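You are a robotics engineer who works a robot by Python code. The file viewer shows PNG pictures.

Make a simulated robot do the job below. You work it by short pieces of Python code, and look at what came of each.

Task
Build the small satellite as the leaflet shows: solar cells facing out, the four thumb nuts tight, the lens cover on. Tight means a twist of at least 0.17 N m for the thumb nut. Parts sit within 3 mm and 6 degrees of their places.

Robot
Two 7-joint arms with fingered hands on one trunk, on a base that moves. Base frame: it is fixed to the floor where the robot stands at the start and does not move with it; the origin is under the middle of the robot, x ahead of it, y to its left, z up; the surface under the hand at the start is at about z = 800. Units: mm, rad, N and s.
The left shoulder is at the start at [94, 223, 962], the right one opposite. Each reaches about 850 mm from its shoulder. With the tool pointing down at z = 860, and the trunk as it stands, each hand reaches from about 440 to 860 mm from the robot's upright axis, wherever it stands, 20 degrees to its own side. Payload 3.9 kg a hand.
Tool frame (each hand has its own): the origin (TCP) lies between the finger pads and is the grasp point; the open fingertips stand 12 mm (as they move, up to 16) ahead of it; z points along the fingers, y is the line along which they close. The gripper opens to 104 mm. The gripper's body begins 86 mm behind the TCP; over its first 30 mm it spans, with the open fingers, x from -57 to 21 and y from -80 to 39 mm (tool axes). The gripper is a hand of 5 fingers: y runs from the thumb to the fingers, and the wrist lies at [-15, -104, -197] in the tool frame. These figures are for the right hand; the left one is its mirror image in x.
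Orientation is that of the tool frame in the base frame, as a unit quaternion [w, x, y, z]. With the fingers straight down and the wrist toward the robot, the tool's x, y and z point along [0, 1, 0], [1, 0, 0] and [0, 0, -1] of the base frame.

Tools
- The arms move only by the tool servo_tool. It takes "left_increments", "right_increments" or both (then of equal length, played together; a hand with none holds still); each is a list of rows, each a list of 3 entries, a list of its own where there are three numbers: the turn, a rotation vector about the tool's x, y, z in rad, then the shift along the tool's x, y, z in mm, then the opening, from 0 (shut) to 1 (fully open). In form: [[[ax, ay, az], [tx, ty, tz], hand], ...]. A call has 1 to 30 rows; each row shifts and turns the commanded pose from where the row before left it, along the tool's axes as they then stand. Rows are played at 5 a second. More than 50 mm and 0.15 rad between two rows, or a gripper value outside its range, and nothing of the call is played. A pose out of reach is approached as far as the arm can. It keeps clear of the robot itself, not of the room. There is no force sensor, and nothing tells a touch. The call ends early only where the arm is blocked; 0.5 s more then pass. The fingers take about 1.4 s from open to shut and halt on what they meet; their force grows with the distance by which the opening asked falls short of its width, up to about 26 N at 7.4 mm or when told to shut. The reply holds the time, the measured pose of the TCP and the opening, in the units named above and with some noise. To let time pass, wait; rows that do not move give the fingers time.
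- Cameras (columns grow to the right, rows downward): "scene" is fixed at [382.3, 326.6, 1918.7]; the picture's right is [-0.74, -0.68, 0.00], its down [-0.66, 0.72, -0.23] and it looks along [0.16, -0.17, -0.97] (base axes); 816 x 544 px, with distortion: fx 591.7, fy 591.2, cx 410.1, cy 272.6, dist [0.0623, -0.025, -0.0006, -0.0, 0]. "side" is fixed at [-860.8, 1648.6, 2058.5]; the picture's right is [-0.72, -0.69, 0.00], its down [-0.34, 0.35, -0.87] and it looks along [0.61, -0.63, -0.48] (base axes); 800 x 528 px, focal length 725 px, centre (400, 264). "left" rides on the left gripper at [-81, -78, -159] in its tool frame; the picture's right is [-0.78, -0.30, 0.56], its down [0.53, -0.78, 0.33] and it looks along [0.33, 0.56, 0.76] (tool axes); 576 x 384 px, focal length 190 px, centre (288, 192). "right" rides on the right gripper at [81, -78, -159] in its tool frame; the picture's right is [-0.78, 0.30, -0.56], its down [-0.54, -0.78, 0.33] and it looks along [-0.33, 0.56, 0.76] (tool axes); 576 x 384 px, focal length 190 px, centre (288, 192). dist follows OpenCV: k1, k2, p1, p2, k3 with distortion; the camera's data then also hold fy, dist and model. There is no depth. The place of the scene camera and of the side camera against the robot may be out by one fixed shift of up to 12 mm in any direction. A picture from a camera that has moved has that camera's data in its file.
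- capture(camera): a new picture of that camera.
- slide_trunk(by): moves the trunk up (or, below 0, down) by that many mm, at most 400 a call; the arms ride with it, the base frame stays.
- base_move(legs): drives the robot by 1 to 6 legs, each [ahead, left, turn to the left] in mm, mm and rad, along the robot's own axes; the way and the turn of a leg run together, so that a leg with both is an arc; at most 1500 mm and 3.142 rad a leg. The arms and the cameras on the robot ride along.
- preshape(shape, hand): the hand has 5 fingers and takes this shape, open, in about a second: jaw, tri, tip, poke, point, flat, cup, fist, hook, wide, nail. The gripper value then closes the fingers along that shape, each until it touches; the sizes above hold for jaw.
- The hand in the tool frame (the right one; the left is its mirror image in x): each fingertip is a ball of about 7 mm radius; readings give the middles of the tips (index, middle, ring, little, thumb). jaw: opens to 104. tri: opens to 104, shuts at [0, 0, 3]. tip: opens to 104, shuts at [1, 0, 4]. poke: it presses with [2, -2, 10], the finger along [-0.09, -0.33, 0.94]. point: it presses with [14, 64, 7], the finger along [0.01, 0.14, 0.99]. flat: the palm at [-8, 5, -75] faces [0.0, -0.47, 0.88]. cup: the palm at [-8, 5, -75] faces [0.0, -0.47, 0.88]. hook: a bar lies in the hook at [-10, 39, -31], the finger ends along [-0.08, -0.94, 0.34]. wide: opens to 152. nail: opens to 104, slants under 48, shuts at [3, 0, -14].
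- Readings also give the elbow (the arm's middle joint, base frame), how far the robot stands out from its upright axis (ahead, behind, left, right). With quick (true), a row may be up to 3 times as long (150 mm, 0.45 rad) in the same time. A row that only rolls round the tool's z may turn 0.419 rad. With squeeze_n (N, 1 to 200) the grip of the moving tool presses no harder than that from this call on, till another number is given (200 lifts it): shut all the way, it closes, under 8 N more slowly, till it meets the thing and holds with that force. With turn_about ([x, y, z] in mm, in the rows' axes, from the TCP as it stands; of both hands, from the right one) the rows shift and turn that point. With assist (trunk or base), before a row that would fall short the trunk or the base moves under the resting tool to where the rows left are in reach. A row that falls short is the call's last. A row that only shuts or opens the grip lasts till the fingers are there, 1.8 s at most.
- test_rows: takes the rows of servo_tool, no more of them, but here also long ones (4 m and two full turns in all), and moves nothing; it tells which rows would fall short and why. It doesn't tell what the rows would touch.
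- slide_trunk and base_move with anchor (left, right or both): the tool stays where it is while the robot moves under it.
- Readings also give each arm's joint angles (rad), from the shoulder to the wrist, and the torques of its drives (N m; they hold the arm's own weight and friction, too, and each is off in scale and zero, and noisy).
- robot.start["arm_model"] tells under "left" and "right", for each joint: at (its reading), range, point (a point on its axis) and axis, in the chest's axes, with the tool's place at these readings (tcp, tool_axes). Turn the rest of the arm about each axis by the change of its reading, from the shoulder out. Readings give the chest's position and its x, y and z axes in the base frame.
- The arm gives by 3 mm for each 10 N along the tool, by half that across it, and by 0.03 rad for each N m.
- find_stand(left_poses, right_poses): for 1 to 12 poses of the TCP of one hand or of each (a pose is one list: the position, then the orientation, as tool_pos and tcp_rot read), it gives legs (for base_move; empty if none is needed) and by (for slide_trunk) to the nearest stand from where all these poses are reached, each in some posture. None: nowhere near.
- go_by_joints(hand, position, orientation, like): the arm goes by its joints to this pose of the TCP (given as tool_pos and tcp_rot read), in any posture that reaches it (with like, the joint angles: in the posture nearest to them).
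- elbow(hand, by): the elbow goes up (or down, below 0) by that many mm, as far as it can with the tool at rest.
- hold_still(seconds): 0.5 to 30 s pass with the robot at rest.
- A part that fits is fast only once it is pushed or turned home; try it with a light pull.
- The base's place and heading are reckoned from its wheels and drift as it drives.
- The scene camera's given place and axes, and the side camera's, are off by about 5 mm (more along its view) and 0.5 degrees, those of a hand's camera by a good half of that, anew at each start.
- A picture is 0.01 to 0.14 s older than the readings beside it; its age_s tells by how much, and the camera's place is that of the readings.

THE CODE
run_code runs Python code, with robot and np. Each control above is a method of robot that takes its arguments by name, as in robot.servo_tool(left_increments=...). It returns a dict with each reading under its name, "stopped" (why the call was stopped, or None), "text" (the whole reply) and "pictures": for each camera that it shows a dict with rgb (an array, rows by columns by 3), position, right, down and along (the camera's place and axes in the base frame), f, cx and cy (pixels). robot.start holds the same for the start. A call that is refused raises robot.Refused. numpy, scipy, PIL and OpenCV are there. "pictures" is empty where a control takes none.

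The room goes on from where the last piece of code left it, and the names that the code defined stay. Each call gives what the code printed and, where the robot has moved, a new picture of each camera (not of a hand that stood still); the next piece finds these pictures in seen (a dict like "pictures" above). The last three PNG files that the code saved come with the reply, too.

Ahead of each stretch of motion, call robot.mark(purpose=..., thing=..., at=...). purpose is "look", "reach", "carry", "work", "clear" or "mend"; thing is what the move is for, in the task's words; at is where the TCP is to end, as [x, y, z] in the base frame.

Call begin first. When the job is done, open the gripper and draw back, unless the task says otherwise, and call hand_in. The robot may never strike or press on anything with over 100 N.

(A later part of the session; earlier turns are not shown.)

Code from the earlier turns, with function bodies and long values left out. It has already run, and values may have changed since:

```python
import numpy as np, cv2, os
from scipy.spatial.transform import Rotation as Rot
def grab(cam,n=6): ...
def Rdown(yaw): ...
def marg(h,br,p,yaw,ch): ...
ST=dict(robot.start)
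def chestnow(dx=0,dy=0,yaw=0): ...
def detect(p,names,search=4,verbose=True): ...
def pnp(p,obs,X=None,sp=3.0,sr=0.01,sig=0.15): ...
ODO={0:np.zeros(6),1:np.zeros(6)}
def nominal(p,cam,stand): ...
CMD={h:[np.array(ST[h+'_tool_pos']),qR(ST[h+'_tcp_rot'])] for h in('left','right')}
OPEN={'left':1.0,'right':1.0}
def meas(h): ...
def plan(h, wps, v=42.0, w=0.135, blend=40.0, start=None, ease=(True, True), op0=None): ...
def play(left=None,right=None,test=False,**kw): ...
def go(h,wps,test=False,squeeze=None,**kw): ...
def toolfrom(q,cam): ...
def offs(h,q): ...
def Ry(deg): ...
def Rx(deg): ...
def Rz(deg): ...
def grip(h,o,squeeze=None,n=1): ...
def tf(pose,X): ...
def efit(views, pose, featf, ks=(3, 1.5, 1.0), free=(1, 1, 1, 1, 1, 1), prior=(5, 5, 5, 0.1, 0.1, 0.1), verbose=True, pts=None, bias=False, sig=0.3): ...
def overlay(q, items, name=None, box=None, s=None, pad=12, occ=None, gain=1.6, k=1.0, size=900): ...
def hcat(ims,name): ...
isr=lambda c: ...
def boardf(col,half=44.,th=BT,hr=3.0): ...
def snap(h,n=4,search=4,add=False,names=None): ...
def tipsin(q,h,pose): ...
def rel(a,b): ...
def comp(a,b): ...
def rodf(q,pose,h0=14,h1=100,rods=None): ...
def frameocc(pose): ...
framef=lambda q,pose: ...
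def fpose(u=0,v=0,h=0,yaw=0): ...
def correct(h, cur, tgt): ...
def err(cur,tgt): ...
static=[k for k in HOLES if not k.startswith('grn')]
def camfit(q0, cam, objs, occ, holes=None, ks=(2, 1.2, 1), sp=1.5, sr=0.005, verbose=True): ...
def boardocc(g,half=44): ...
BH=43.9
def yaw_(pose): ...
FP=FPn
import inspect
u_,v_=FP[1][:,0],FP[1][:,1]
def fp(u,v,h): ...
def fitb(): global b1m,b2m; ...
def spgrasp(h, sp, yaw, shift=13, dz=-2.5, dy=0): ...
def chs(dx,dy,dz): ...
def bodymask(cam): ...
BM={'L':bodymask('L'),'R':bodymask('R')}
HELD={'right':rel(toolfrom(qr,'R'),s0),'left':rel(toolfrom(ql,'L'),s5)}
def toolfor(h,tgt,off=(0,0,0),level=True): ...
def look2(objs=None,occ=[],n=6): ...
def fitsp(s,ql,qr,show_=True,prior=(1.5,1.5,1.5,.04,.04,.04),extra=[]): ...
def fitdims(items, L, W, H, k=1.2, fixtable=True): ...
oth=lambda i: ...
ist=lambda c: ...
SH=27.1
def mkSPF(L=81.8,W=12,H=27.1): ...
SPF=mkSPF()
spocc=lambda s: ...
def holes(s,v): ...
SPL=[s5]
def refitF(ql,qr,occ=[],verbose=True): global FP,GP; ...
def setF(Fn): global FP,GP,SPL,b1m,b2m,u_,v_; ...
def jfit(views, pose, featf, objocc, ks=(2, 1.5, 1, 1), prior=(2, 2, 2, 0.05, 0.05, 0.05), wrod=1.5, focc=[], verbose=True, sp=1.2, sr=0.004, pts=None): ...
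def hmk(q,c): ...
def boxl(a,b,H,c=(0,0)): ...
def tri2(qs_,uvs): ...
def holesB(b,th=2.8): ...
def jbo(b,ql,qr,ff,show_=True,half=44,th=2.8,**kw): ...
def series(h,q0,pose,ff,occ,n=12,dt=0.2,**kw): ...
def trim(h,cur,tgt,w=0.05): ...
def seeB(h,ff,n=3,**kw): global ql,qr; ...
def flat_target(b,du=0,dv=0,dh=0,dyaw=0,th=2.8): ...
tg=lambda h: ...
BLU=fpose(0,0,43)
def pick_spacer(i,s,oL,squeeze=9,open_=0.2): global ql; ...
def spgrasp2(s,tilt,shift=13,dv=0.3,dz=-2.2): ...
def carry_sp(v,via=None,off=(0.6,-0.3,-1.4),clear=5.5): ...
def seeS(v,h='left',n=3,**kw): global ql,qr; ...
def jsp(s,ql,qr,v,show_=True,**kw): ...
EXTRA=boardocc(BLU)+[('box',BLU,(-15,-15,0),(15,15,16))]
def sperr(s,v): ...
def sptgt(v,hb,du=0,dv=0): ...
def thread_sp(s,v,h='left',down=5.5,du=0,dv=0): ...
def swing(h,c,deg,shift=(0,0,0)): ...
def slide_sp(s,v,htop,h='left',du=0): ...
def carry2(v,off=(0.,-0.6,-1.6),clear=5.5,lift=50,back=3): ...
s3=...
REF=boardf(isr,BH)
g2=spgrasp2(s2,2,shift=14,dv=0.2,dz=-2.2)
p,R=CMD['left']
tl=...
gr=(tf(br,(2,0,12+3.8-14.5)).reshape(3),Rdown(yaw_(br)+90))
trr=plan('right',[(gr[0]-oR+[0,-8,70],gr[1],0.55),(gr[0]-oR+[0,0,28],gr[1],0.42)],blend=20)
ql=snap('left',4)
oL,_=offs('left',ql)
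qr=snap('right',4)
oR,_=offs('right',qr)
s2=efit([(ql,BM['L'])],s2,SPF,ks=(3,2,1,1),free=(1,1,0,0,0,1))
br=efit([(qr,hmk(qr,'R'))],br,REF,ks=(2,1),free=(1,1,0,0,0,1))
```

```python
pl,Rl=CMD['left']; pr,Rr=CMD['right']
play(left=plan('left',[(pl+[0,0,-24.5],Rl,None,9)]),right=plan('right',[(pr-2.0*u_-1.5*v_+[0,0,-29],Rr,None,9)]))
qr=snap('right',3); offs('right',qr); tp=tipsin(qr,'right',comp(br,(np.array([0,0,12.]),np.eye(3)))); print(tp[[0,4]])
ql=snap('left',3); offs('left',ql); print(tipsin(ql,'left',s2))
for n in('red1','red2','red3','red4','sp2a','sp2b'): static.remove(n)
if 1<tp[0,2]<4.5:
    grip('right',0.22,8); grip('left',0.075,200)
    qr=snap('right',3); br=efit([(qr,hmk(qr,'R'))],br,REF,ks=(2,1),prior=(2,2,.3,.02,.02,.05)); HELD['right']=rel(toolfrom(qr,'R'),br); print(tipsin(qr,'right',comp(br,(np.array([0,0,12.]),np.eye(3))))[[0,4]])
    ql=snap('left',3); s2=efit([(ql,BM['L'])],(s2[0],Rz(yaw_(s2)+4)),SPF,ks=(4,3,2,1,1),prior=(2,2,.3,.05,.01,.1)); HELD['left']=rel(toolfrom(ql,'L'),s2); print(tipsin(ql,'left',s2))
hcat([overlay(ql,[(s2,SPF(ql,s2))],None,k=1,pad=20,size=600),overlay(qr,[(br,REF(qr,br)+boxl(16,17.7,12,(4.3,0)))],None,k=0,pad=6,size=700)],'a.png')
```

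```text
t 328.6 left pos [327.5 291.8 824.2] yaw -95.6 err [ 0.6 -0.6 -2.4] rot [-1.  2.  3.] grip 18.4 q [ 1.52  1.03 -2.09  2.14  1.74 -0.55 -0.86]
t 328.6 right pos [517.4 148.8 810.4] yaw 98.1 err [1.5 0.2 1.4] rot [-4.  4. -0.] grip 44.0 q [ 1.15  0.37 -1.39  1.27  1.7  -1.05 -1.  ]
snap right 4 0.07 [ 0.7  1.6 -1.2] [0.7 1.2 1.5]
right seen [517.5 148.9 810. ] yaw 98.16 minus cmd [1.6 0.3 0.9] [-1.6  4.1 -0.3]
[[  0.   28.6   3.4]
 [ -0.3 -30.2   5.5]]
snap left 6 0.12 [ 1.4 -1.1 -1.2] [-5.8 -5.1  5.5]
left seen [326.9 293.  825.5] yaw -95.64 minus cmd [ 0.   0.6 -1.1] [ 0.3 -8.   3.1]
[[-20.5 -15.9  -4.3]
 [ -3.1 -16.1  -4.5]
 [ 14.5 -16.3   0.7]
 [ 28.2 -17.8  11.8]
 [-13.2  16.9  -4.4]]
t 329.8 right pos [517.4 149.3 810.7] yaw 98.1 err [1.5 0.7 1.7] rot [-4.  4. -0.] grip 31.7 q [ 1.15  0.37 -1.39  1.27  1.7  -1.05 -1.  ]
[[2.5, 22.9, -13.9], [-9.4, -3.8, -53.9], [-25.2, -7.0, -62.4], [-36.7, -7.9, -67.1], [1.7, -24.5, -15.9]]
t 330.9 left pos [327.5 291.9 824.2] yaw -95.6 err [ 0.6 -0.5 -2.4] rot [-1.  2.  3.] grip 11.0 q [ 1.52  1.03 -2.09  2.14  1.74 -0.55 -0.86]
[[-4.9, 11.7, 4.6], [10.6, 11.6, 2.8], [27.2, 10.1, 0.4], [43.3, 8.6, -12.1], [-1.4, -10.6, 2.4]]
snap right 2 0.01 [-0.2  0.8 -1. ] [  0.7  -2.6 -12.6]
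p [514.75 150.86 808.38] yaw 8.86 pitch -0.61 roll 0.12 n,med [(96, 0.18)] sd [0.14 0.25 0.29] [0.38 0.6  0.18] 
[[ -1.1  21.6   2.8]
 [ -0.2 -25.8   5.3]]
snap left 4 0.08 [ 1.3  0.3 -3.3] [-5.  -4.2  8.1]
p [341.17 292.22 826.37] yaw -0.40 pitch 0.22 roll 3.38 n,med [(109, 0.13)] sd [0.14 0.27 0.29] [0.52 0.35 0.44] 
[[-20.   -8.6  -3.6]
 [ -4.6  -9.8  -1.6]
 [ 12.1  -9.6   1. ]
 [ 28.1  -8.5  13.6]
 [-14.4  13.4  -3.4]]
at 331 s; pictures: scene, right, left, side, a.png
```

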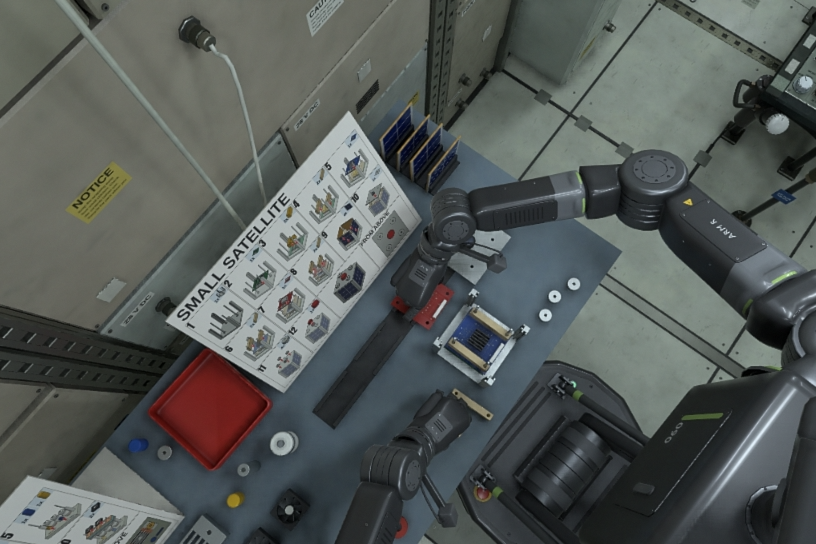

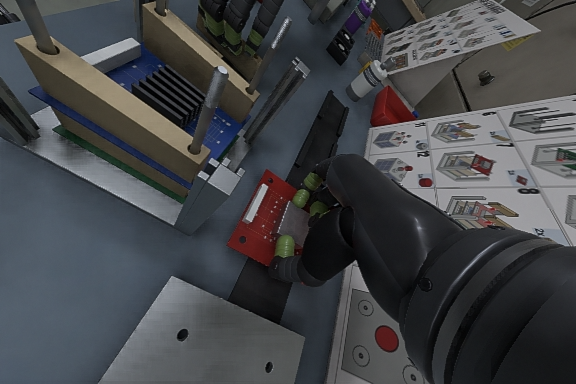

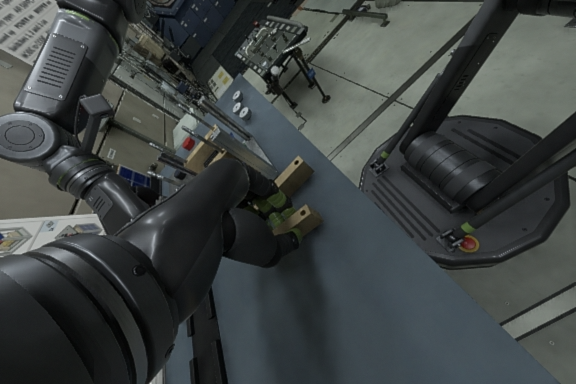

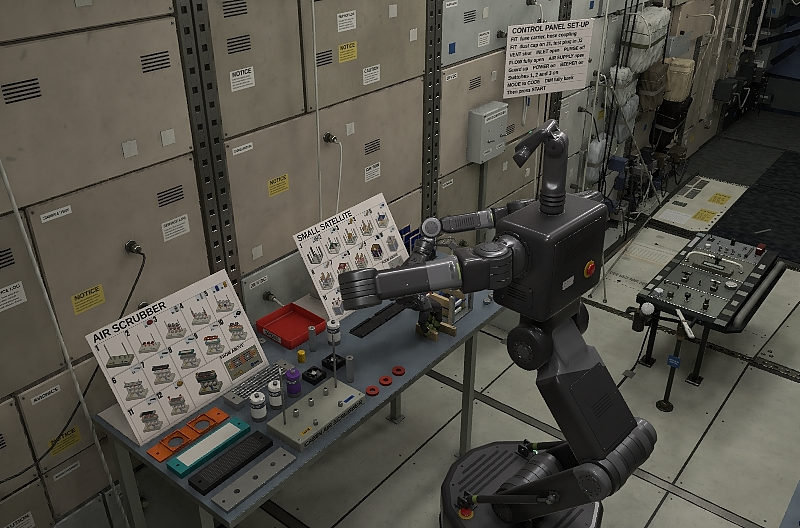

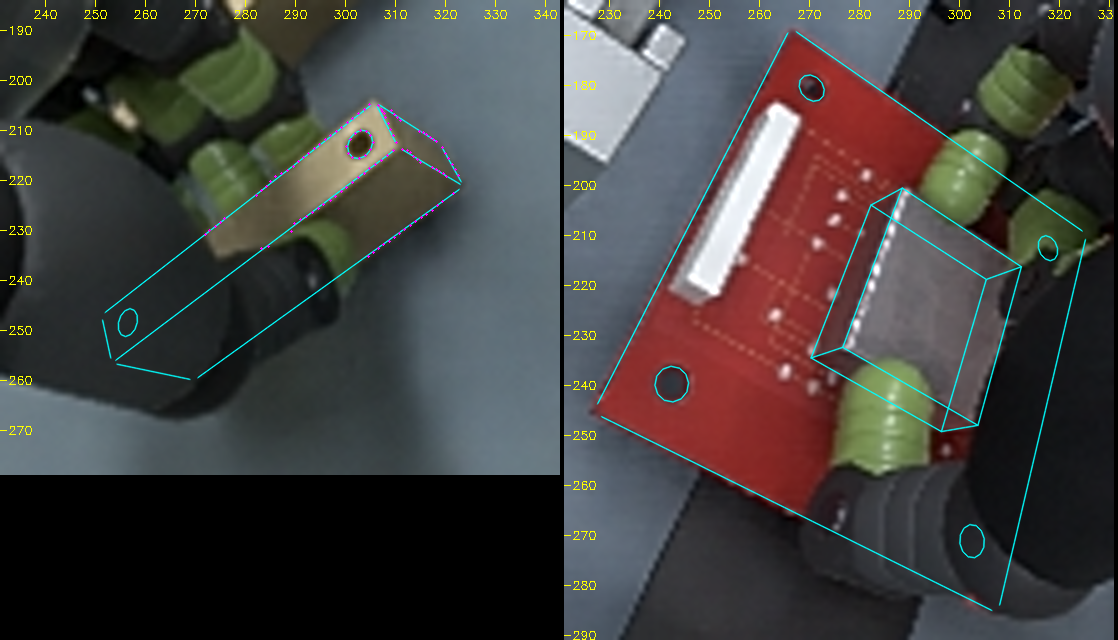

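```python
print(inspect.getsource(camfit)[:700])
def solids(): return [x for t in SPL for x in spocc(t)]+EXTRA
def snapF(h,n=3,occ=[],ks=(3,2,1.2,1),objs=None):
    c=h[0].upper(); p=grab(h,n); q=nominal(p,c,max(ODO)); q['st']=dict(ST)
    o=detect(q,static,4,False)
    if len(o)>=5:
        q1,d,e=pnp(q,o,sp=1.0,sr=.003,sig=0.5); q1['st']=q['st']; q=q1
    q2=camfit(q,c,objs or [(FP,framef)],hmk(q,c)+frameocc(FP)+solids()+occ,ks=ks,sp=1.2,sr=.003); q2['st']=q['st']; offs(h,q2); return q2
pl,Rl=CMD['left']; pr,Rr=CMD['right']
robot.mark(purpose='carry',thing='red board',at=[float(x) for x in fp(2,0,76)])
trr=plan('right',[(pr+[0,0,24],Rr,None,8)])
tl=plan('left',[(pl+[0,3,40],Rl,None,16),((338,368,905),Rdown(-90),None,30)],blend=14)
play(left=tl,right=trr)
qr=snapF('right'); ql=snapF('left')
br=efit([(qr,hmk(qr,'R'))],comp(toolfrom(qr,'R'),HELD['right']),REF,ks=(4,3,2,1),prior=(2,2,.6,.1,.1,.1)); print(tipsin(qr,'right',comp(br,(np.array([0,0,12.]),np.eye(3))))[[0,4]])
s2=efit([(ql,BM['L'])],comp(toolfrom(ql,'L'),HELD['left']),SPF,ks=(4,3,2,1,1),prior=(1.5,1.5,.5,.1,.05,.1)); print(tipsin(ql,'left',s2))
hcat([overlay(ql,[(s2,SPF(ql,s2))],None,k=1,pad=20,size=600),overlay(qr,[(br,REF(qr,br)+boxl(16,17.7,12,(4.3,0)))],None,k=0,pad=6,size=700)],'a.png')
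```

```text
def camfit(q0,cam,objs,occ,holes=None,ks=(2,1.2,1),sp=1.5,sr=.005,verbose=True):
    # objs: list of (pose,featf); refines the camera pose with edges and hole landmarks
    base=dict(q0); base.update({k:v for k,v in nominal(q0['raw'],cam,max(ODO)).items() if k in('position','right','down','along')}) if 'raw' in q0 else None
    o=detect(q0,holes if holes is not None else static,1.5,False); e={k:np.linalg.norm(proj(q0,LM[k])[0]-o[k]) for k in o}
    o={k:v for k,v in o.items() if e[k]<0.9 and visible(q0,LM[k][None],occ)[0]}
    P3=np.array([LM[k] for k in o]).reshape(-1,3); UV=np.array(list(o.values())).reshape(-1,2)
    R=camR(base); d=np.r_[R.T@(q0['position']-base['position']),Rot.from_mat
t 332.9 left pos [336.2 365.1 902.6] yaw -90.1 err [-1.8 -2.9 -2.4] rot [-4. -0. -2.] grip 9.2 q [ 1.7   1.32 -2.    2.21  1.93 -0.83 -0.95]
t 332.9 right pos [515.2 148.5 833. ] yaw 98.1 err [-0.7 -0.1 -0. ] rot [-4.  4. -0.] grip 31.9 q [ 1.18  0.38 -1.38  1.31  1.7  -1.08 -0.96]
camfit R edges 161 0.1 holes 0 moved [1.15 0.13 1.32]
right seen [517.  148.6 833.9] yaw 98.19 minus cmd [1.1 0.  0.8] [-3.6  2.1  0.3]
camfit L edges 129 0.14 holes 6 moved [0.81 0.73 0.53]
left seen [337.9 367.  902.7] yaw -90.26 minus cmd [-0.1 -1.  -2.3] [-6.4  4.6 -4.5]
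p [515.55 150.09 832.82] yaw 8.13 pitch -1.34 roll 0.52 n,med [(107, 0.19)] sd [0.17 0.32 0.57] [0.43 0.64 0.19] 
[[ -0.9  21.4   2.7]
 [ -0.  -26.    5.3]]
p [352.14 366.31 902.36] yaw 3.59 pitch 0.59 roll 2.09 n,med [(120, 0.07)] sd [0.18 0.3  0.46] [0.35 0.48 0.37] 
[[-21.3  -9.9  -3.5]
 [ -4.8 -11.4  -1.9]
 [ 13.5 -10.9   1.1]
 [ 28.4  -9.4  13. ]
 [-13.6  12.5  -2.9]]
at 333 s; pictures: scene, right, left, side, a.png
```

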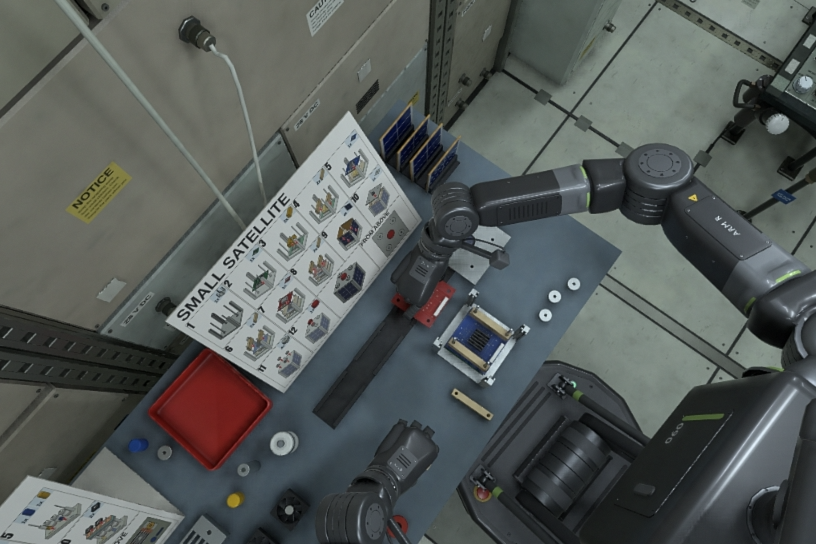

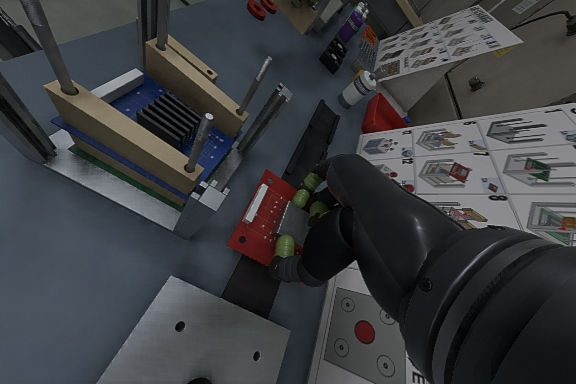

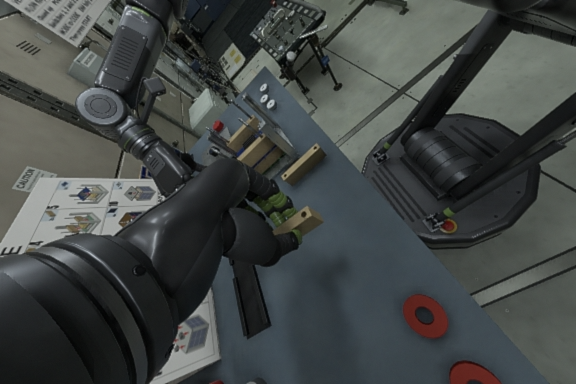

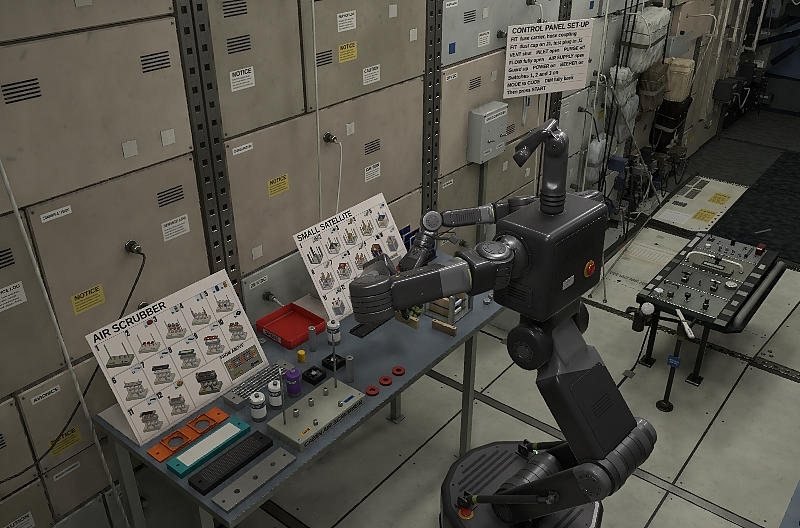

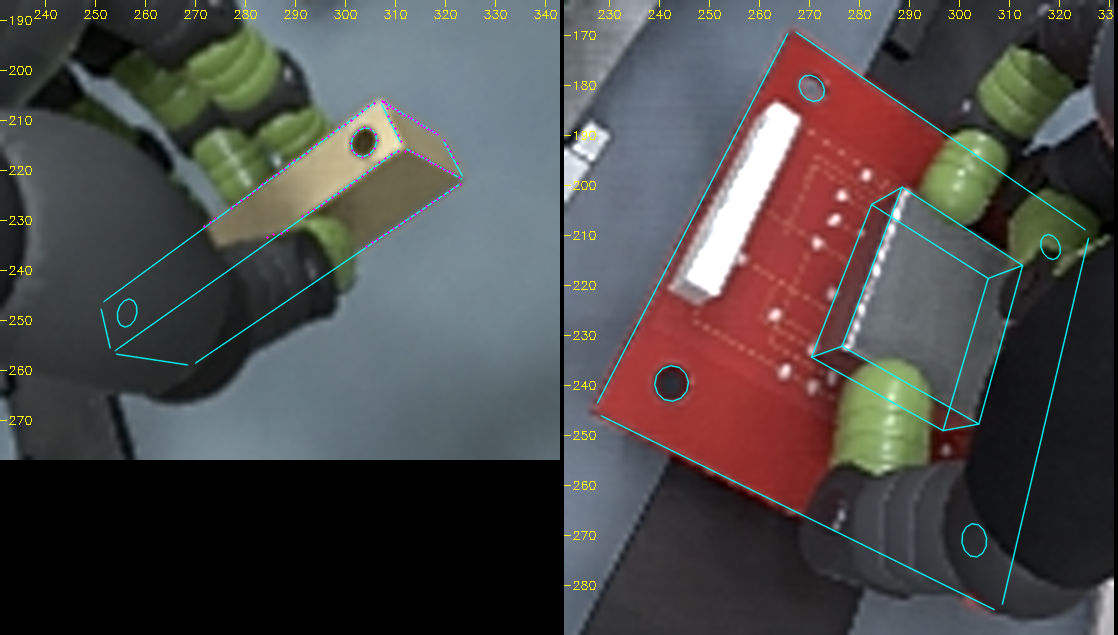

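```python
HELD['right']=rel(toolfrom(qr,'R'),br); HELD['left']=rel(toolfrom(ql,'L'),s2)
tR=toolfor('right',fpose(0,0,122.8+3+5.5),(1.8,0,0.2),level=False); p,R=CMD['right']
go('right',[((p[0],p[1],945),None,None,28),(tR[0]+[0,0,7],tR[1],None,30),(tR[0],tR[1],None,6)],blend=[22,5])
def jbo(b,ql,qr,ff,show_=True,half=44,th=2.8,**kw):
    vs=[(q,hmk(q,c)+frameocc(FP),hmk(q,c)) for q,c in((ql,'L'),(qr,'R'))]
    b,(ql,qr)=jfit(vs,b,ff,lambda g:boardocc(g,half),focc=solids(),**kw); holesB(b,th)
    if show_: hcat([overlay(q,[(b,ff(q,b)),(FP,rodf(q,FP,90,122.8))],None,k=1,occ=v[1],pad=8,size=650,gain=2) for q,v in zip((ql,qr),vs)],'a.png')
    return b,ql,qr
def seeB(h,ff,n=3,half=44,th=2.8,**kw):
    global ql,qr
    oc=boardocc(comp(meas(h),HELD[h]),half); ql=snapF('left',n,oc); qr=snapF('right',n,oc); q=ql if h=='left' else qr
    b,ql,qr=jbo(comp(toolfrom(q,h[0].upper()),HELD[h]),ql,qr,ff,half=half,th=th,**{'ks':(3,2,1.5,1),**kw}); q=ql if h=='left' else qr; offs(h,q)
    d=rel(comp(toolfrom(q,h[0].upper()),HELD[h]),b); print(' in-hand change',d[0].round(2),np.degrees(Rot.from_matrix(d[1]).as_rotvec()).round(2)); return b
br=seeB('right',REF)
```

```text
t 335.8 right pos [385.  144.2 933.1] yaw 96.5 err [-0.6  0.2  1.2] rot [2. 1. 3.] grip 31.9 q [ 1.3   0.61 -1.4   1.98  1.6  -1.08 -0.39]
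camfit L edges 126 0.12 holes 6 moved [-1.28  0.38  1.13]
left seen [336.3 367.2 903.4] yaw -90.05 minus cmd [-1.7 -0.8 -1.6] [-2.9  0.3 -0.8]
camfit R edges 145 0.11 holes 5 moved [ 0.72  0.47 -0.45]
right seen [386.8 144.8 932.7] yaw 96.56 minus cmd [1.2 0.9 0.7] [1.7 3.2 3. ]
p [385.36 145.98 931.52] yaw 6.06 pitch 0.99 roll -0.36 [[(135, 0.18), (126, 0.12)], [(107, 0.23), (151, 0.1)]] sd [0.13 0.17 0.22] [0.17 0.21 0.16] cam [[0.1, -0.2, -0.1], [-0.0, 0.1, 0.0]] bias [0.09 0.03]
 holes minus rod tips [[-0.81, 0.67, 6.91], [-0.51, 0.66, 6.49], [-0.82, 0.36, 5.73], [-0.52, 0.36, 5.31]]
right seen [386.8 144.8 932.6] yaw 96.58 minus cmd [1.1 0.8 0.7] [1.9 3.3 3.3]
 in-hand change [-0.05 -0.36 -0.09] [-0.48  0.82 -0.44]
at 336 s; pictures: scene, right, side, a.png
```

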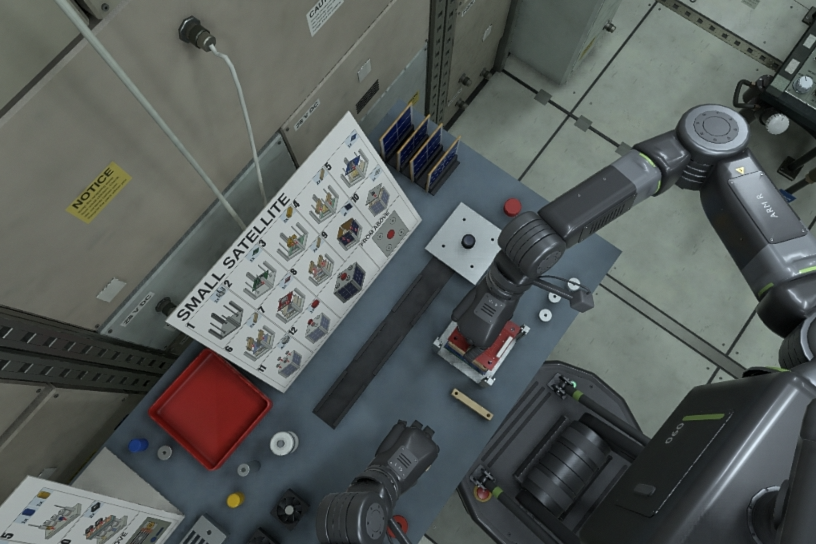

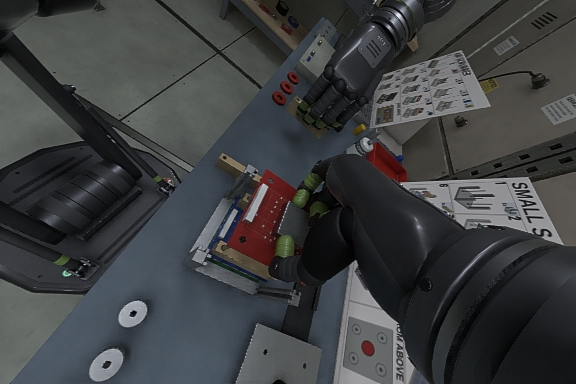

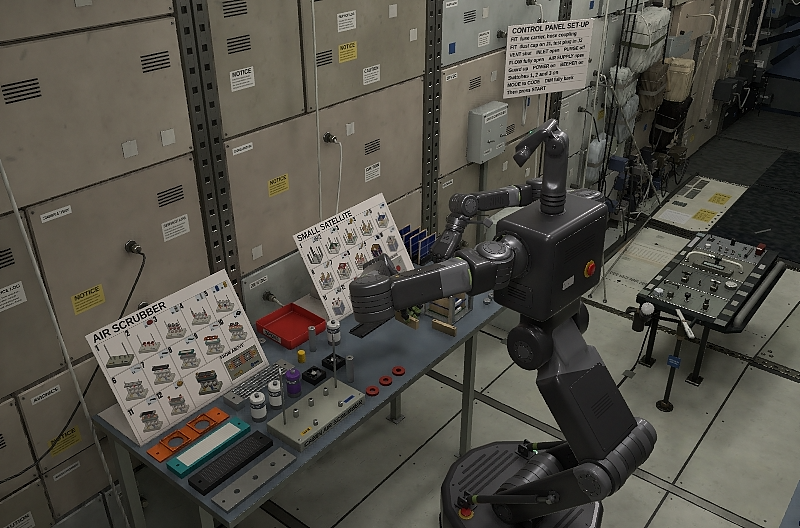

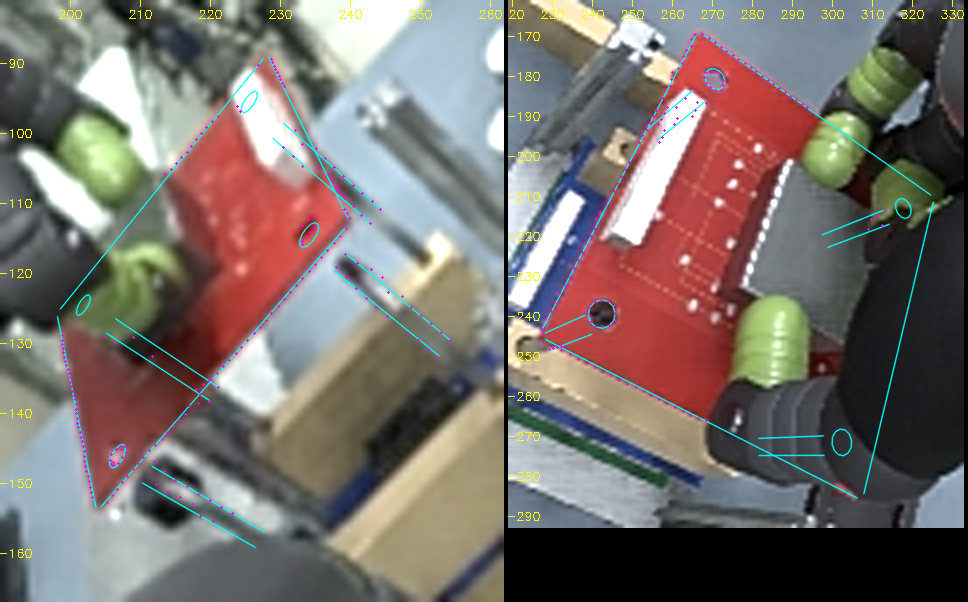

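```python
def berr(b,th=2.8):
    T=np.array([[a,c,-th] for a in(-34,34) for c in(-34,34)],float); return (tf(b,T)-FP[0])@FP[1]-np.c_[T[:,:2],np.full(4,122.8)]
trim('right',br,flat_target(br,du=-0.3,dv=0.25,dh=-3.6),w=0.02)
br=seeB('right',REF); e=berr(br)
if np.linalg.norm(e[:,:2],axis=1).max()<0.75:
    HELD['right']=rel(toolfrom(qr,'R'),br); p,R=CMD['right']; d=-(e.mean(0)[:2]*0.5)@np.array([u_,v_])
    go('right',[(p+d-[0,0,e[:,2].max()+4],R,None,2)]); br=seeB('right',REF)
```

```text
t 336.6 right pos [386.1 143.4 929.9] yaw 96.5 err [ 0.1 -0.4  1.6] rot [-0.  1. -2.] grip 31.9 q [ 1.3   0.61 -1.4   1.97  1.59 -1.07 -0.39]
camfit L edges 118 0.16 holes 5 moved [-0.56  0.31  0.45]
left seen [336.7 366.7 902.6] yaw -90.11 minus cmd [-1.3 -1.3 -2.4] [-4.3  2.  -2. ]
camfit R edges 142 0.1 holes 5 moved [ 0.89 -0.03  0.03]
right seen [387.2 144.3 929.2] yaw 96.56 minus cmd [1.2 0.6 0.8] [ 1.9  3.7 -1.4]
p [385.95 145.64 927.67] yaw 6.16 pitch 1.21 roll -0.31 [[(126, 0.16), (120, 0.17)], [(107, 0.26), (148, 0.1)]] sd [0.14 0.18 0.25] [0.18 0.24 0.17] cam [[-0.1, -0.3, -0.4], [0.2, -0.0, 0.2]] bias [0.12 0.06]
 holes minus rod tips [[-0.21, 0.2, 3.15], [-0.04, 0.2, 2.79], [-0.23, 0.02, 1.72], [-0.06, 0.02, 1.36]]
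right seen [387.3 144.4 929. ] yaw 96.57 minus cmd [1.3 0.7 0.7] [ 1.2  4.4 -1.3]
 in-hand change [ 0.08  0.04 -0.23] [0.08 0.15 0.12]
t 338.4 right pos [386.2 145.2 920.9] yaw 96.5 err [ 0.1  1.5 -0.3] rot [-0.  1. -2.] grip 31.9 q [ 1.28  0.61 -1.41  1.97  1.58 -1.06 -0.4 ]
camfit L edges 112 0.17 holes 5 moved [-0.81  0.11  0.83]
left seen [336.3 367.  903.1] yaw -90.03 minus cmd [-1.7 -1.  -1.9] [-3.4  2.1 -0.5]
camfit R edges 140 0.09 holes 5 moved [0.75 0.17 0.09]
right seen [387.2 144.9 921.6] yaw 96.55 minus cmd [1.1 1.1 0.4] [ 2.   3.2 -1.5]
p [385.72 145.82 920.48] yaw 6.16 pitch 1.10 roll 0.08 [[(136, 0.24), (116, 0.15)], [(107, 0.16), (140, 0.09)]] sd [0.14 0.17 0.26] [0.17 0.23 0.17] cam [[0.1, -0.4, -0.5], [0.2, 0.0, 0.1]] bias [0.12 0.01]
 holes minus rod tips [[-0.41, 0.42, -4.33], [-0.23, 0.42, -4.24], [-0.43, 0.24, -5.63], [-0.25, 0.24, -5.54]]
right seen [387.3 144.9 921.5] yaw 96.55 minus cmd [1.2 1.2 0.4] [ 1.5  4.  -1.5]
 in-hand change [-0.25 -0.29  0.26] [ 0.37 -0.09  0.01]
at 338 s; pictures: scene, right, side, a.png
```

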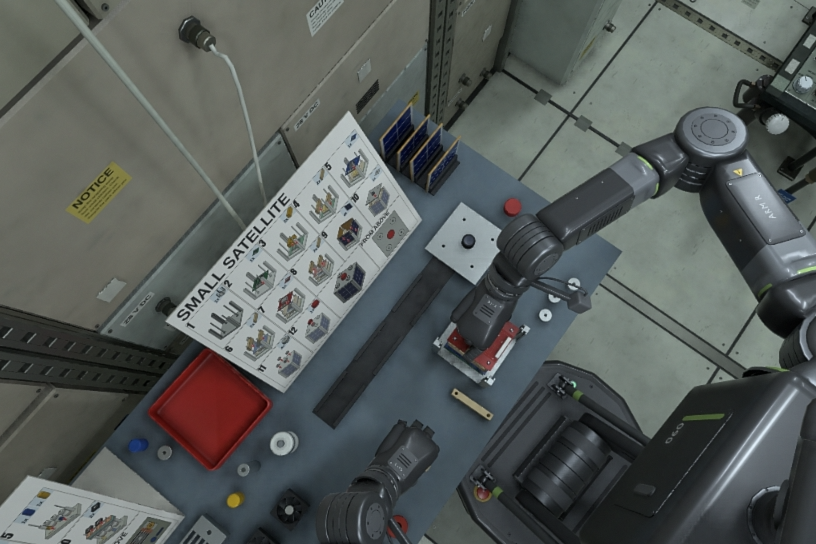

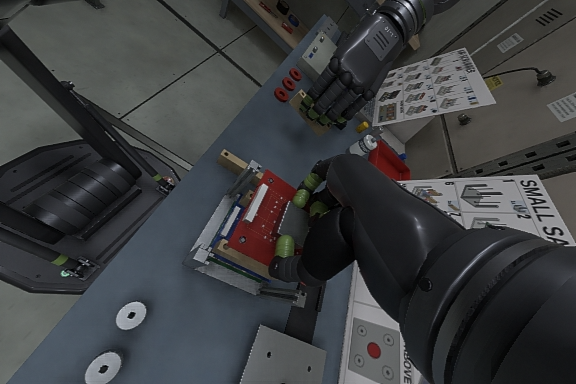

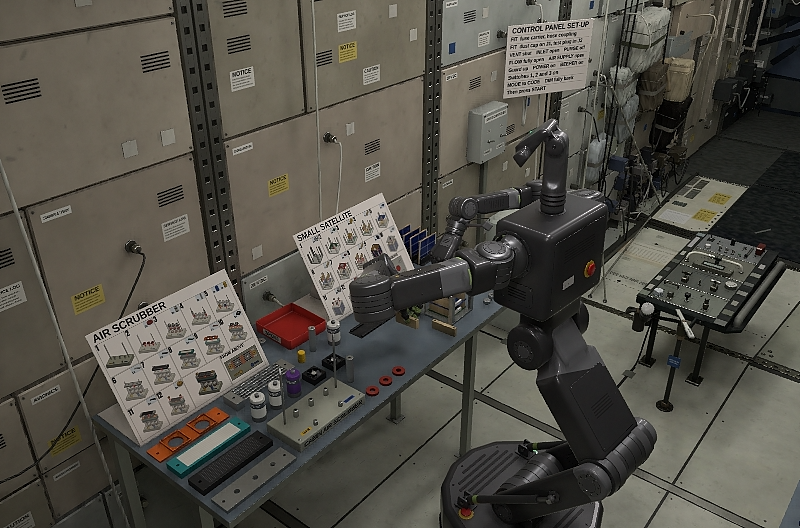

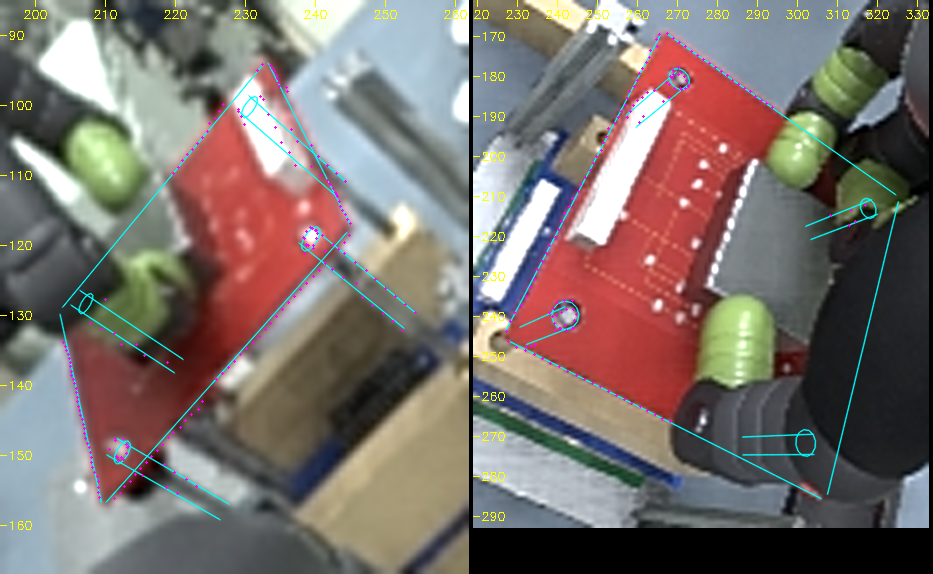

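```python
HELD['right']=rel(toolfrom(qr,'R'),br)
w=[correct('right',br,comp(FP,(np.array([0,0,x]),Ry(0.3)))) for x in(110,82,73.4)]
go('right',[(*w[0],None,8),(*w[1],None,16),(*w[2],None,5)],blend=0); print(ST['right_joint torques'])
robot.mark(purpose='clear',thing='red board',at=[float(x) for x in CMD['right'][0]+[0,0,70]])
grip('right',0.42,200)
RED=fpose(0,0,73.2); EXTRA=boardocc(BLU)+boardocc(RED)+[('box',RED,(-11.5,-17.7,0),(20.3,17.7,12))]
qr=snapF('right'); ql=snapF('left')
br=efit([(ql,hmk(ql,'L')+frameocc(FP)),(qr,hmk(qr,'R')+frameocc(FP))],RED,REF,ks=(2.5,1.5,1),prior=(.5,.5,3,.01,.01,.01)); err(br,RED)
s1=(np.array([318.76,236.63,826.28]),Rz(8.19))
s1=efit([(ql,BM['L']),(qr,BM['R']+frameocc(FP))],s1,SPF,ks=(2.5,1.5,1),free=(1,1,0,0,0,1))
Rs=Rz(yaw_(s1)); g1=(s1[0]+Rs@np.array([-23,-0.2,-2.4]),Rs@Rx(-4)@Rdown(90))
for z in(824,870,930,950): print(z,marg('right','B',(g1[0][0],g1[0][1],z),98,chestnow()))
p,R=CMD['right']
wps=[((p[0],p[1],945),None,0.45,26),((g1[0][0],g1[0][1]+6,938),g1[1],0.7,34)]
go('right',wps,blend=12,test=True)
s2=efit([(ql,BM['L']),(qr,BM['R'])],comp(toolfrom(ql,'L'),HELD['left']),SPF,ks=(3,2,1,1),prior=(1.5,1.5,1.5,.1,.05,.1)); print(tipsin(ql,'left',s2))
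```

```text
t 340.3 right pos [385.7 143.3 872.7] yaw 96.7 err [-0.7 -0.1 -1.2] rot [ 2.  5. -2.] grip 31.9 q [ 1.2   0.6  -1.45  1.93  1.49 -1.   -0.45]
[11.02, -0.01, 9.05, 2.8, 0.3, 0.57, 0.04]
t 341.9 right pos [385.7 143.3 872.9] yaw 96.7 err [-0.7 -0.1 -1. ] rot [ 2.  5. -2.] grip 44.1 q [ 1.2   0.6  -1.45  1.93  1.49 -1.   -0.45]
[[0.9, 29.0, -13.3], [-9.3, -3.3, -47.5], [-24.8, -8.2, -57.3], [-36.6, -8.2, -65.1], [1.7, -31.3, -14.7]]
camfit R edges 137 0.1 holes 0 moved [2.45 0.79 0.31]
right seen [387.  143.9 873.8] yaw 96.58 minus cmd [ 0.6  0.5 -0.1] [ 1.7  5.9 -3.5]
camfit L edges 122 0.19 holes 5 moved [-0.23  0.43  0.59]
left seen [336.7 366.9 902.7] yaw -90.11 minus cmd [-1.3 -1.1 -2.3] [-4.3  3.5 -1.9]
p [385.69 144.98 872.21] yaw 5.81 pitch -0.04 roll 0.15 n,med [(53, 0.47), (100, 0.21)] sd [0.11 0.14 0.19] [0.18 0.35 0.17] 
  error u,v,h [-0.4  -0.5  -0.81] rot deg [ 0.15 -0.04 -0.51]
p [318.84 236.53 826.28] yaw 8.07 pitch 0.00 roll 0.00 n,med [(189, 0.12), (169, 0.1)] sd [0.06 0.06 0.  ] [0.   0.   0.12] 
824 0.51
870 0.44
930 0.38
950 0.37
8 rows; every row is in reach
right fingertips at the last pose, as now bent (base frame): [[291.0, 268.0, 950.0], [306.0, 239.0, 986.0], [322.0, 238.0, 995.0], [334.0, 241.0, 1003.0], [300.0, 210.0, 955.0]]
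p [350.45 367.16 901.85] yaw 0.75 pitch 6.91 roll 4.49 n,med [(121, 0.08), (151, 0.12)] sd [0.07 0.12 0.09] [0.3  0.14 0.23] 
[[-19.6 -10.8  -5.4]
 [ -2.7 -12.2  -2.2]
 [ 14.1 -12.6   3.3]
 [ 27.5  -7.4  17.1]
 [-12.5  12.8  -5.2]]
at 342 s; pictures: scene, right, side
```

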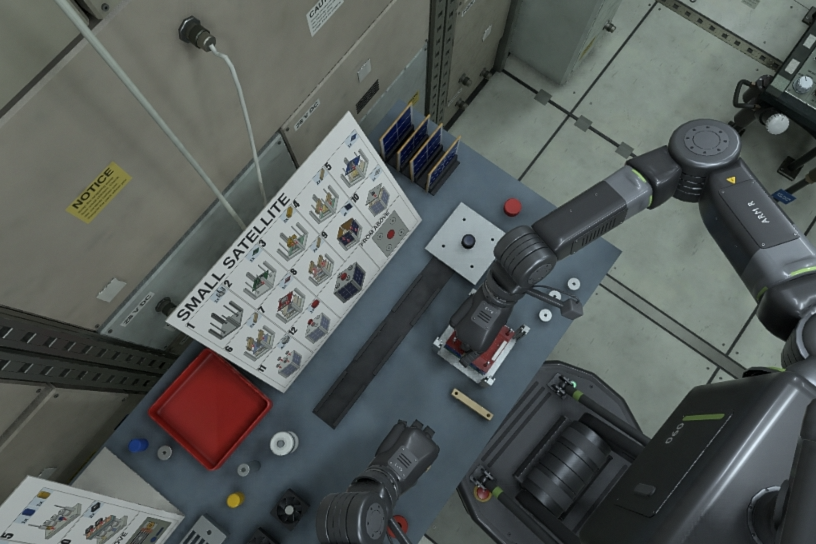

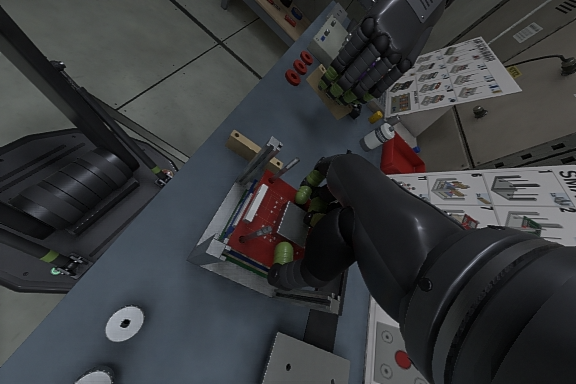

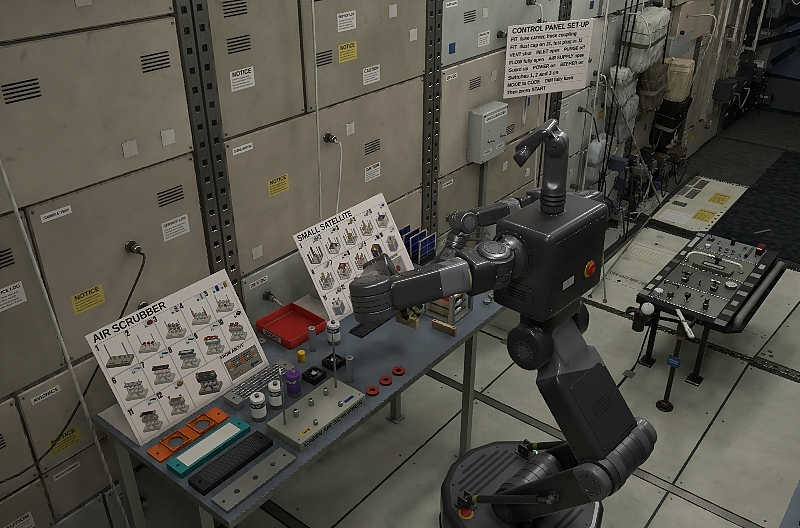

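```python
HELD['left']=rel(toolfrom(ql,'L'),s2)
p,R=CMD['right']; obs=fp(-5,-132,115)
trr=plan('right',[((p[0],p[1],942),None,None,28),((obs[0],obs[1]+20,940),Rdown(97),0.6),(obs,Rdown(97),0.8)],blend=[10,15])
tL=toolfor('left',fpose(0,34,122.8+7+SH),(-0.6,-0.8,-2),level=False); p,R=CMD['left']
tl=plan('left',[((345,300,tL[0][2]+7),tL[1],None,30),(tL[0]+[0,0,5],tL[1],None,30),(tL[0],tL[1],None,7)],blend=[25,4])
tl=[(*CMD['left'],OPEN['left'])]*2+tl
for a,b in zip(tl,trr+[trr[-1]]*9): print(rel(FP,a[:2])[0].round(0),rel(FP,b[:2])[0].round(0))
robot.mark(purpose='carry',thing='spacer',at=[float(x) for x in fp(-14,35,100)])
play(left=tl,right=trr)
def seeS(v,h='left',n=3,**kw):
    global ql,qr
    oc=spocc(comp(meas(h),HELD[h])); ql=snapF('left',n,oc); qr=snapF('right',n,oc); q=ql if h=='left' else qr
    s,ql,qr=jsp(comp(toolfrom(q,h[0].upper()),HELD[h]),ql,qr,v,**{'ks':(4,3,2,1.5,1),**kw}); q=ql if h=='left' else qr; offs(h,q)
    d=rel(comp(toolfrom(q,h[0].upper()),HELD[h]),s); print(' in-hand change',d[0].round(2),np.degrees(Rot.from_matrix(d[1]).as_rotvec()).round(2)); return s
s2=seeS(34); print(tipsin(ql,'left',s2))
```

```text
[-23. 226. 105.] [ 0. -2. 83.]
[-23. 226. 105.] [  0.  -2. 108.]
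[-23. 220. 111.] [  0.  -2. 136.]
[-23. 201. 128.] [ -1. -38. 142.]
[-24. 180. 146.] [ -2. -79. 141.]
[-23. 157. 160.] [  -3. -114.  135.]
[-21. 131. 165.] [  -4. -127.  121.]
[-19. 104. 164.] [  -5. -132.  115.]
[-17.  76. 164.] [  -5. -132.  115.]
[-14.  49. 163.] [  -5. -132.  115.]
[-13.  35. 160.] [  -5. -132.  115.]
[-13.  35. 158.] [  -5. -132.  115.]
t 345.6 left pos [368.3 176.7 956.2] yaw -84.6 err [-0.9 -1.7 -1.7] rot [ 1. -0. -1.] grip 6.9 q [ 1.77  0.77 -1.92  2.27  1.34 -0.6   0.08]
t 345.6 right pos [396.2  13.7 914.1] yaw 96.9 err [ 0.6 -0.1 -0.7] rot [-0.  2. -2.] grip 81.3 q [ 1.21  0.97 -1.33  2.01  1.77 -1.09 -0.78]
camfit L edges 163 0.09 holes 5 moved [ 0.34  0.31 -0.35]
left seen [368.6 177.5 955.6] yaw -84.77 minus cmd [-0.6 -0.9 -2.3] [-0.2  3.6 -3.7]
camfit R edges 143 0.1 holes 6 moved [ 0.69 -0.    0.42]
right seen [397.1  13.6 915.3] yaw 96.96 minus cmd [ 1.6 -0.2  0.5] [ 0.3  2.1 -0.7]
p [383.38 179.36 954.88] yaw 4.97 pitch 4.90 roll -1.57 [[(114, 0.1), (163, 0.08)], [(168, 0.2), (144, 0.11)]] sd [0.12 0.18 0.2 ] [0.36 0.15 0.23] cam [[-0.1, -0.0, 0.0], [0.4, -0.1, 0.1]] bias [0.05 0.06]
 bottom holes minus rod tips [[-1.12, 0.03, 8.17], [-1.38, -1.56, 2.37]]  top [[1.22, 0.72], [0.95, -0.87]]
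left seen [368.7 177.4 955.6] yaw -84.76 minus cmd [-0.5 -1.  -2.2] [-0.1  4.  -3.5]
 in-hand change [ 1.04  0.14 -1.54] [-1.54  4.69 -1.08]
[[-19.9 -12.5  -6.2]
 [ -3.5 -12.4  -1.3]
 [ 12.9 -12.7   5.6]
 [ 25.   -7.6  20.5]
 [-13.5  12.5  -4.4]]
at 346 s; pictures: scene, right, left, side, a.png
```

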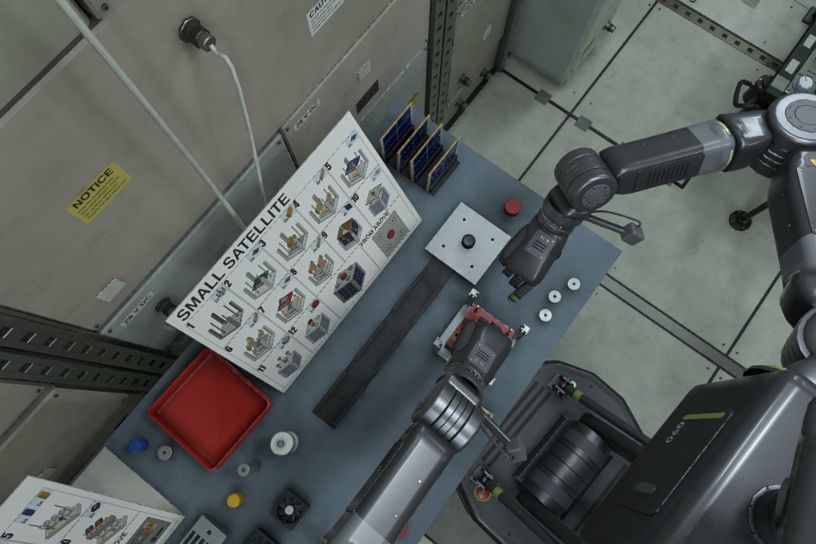

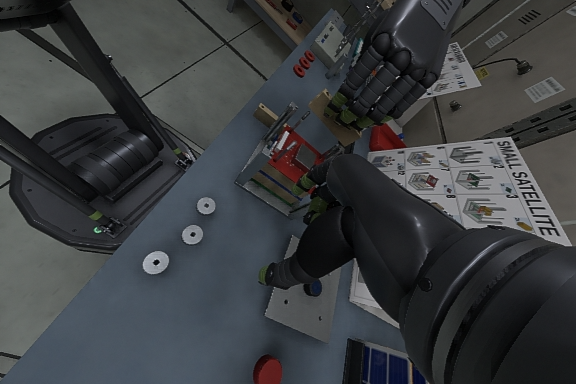

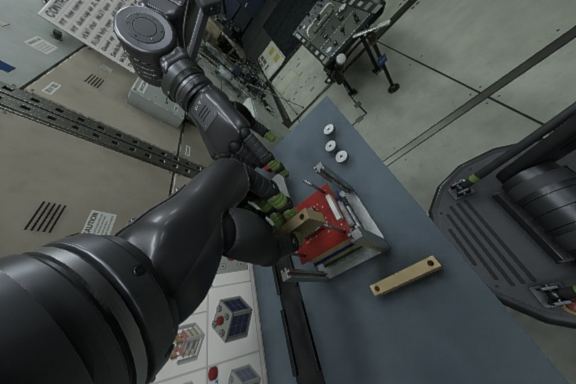

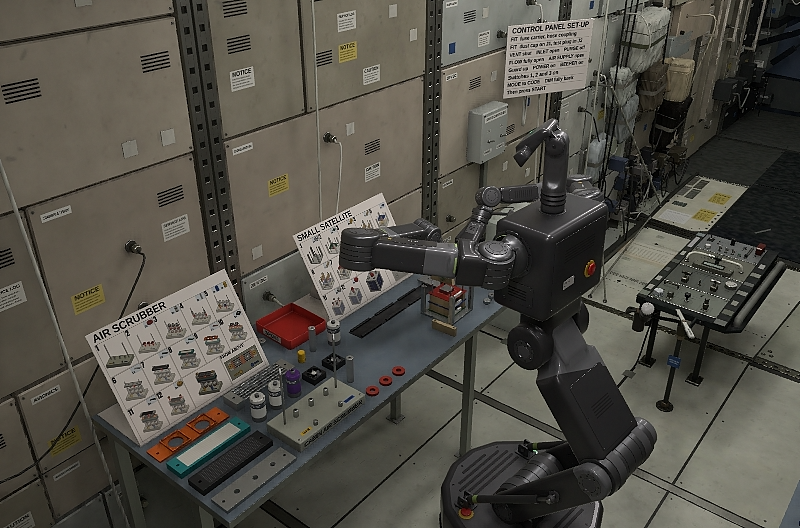

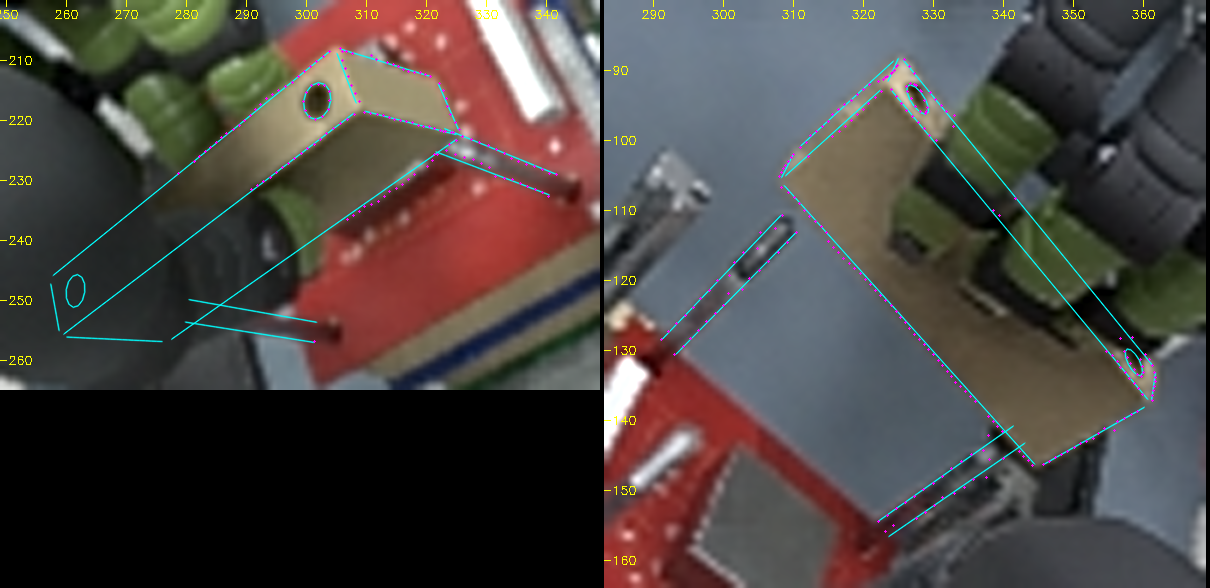

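```python
HELD['left']=rel(toolfrom(ql,'L'),s2)
bot=comp(s2,(np.array([0,0,-SH]),np.eye(3)))
tg=comp(FP,(np.array([0.4,34,122.8+3.2]),Rz(0.2)@Ry(2.0)@Rx(-0.5))); p,R=correct('left',bot,tg)
go('left',[(p,R,None,2.5),(p-[0,0,8.5],R,None,2.5)],blend=0,w=0.04); print(ST['left_joint torques'])
s2=seeS(34); print(tipsin(ql,'left',s2))
```

```text
t 347.2 left pos [369.4 177.5 944.2] yaw -83.2 err [ 0.1 -0.8 -2.5] rot [-2.  6.  2.] grip 6.9 q [ 1.73  0.76 -1.91  2.31  1.15 -0.64  0.23]
[10.66, -1.72, 6.63, 0.35, -0.24, 0.79, 0.03]
camfit L edges 154 0.1 holes 6 moved [ 0.54  0.37 -0.18]
left seen [368.9 178.5 944.5] yaw -83.39 minus cmd [-0.4  0.2 -2.2] [-0.8  5.3 -1.8]
camfit R edges 139 0.13 holes 6 moved [0.71 0.07 0.33]
right seen [397.1  13.7 915.1] yaw 96.95 minus cmd [ 1.5 -0.1  0.3] [-0.9  1.6 -0.9]
p [383.57 180.77 944.44] yaw 6.05 pitch 2.55 roll -1.29 [[(113, 0.18), (154, 0.1)], [(169, 0.17), (139, 0.12)]] sd [0.12 0.19 0.2 ] [0.36 0.18 0.27] cam [[-0.1, -0.0, 0.0], [0.4, 0.2, 0.0]] bias [0.01 0.02]
 bottom holes minus rod tips [[0.26, 0.86, -3.73], [0.19, 0.55, -6.75]]  top [[1.46, 1.46], [1.4, 1.15]]
left seen [368.9 178.5 944.5] yaw -83.39 minus cmd [-0.4  0.2 -2.2] [-0.9  5.6 -1.8]
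 in-hand change [-0.06 -0.04 -0.04] [-0.72  0.46 -0.55]
[[-19.7 -12.6  -6.5]
 [ -3.3 -12.4  -1.4]
 [ 13.  -12.6   5.5]
 [ 25.   -7.6  20.7]
 [-13.5  12.5  -4.3]]
at 347 s; pictures: scene, left, side, a.png
```

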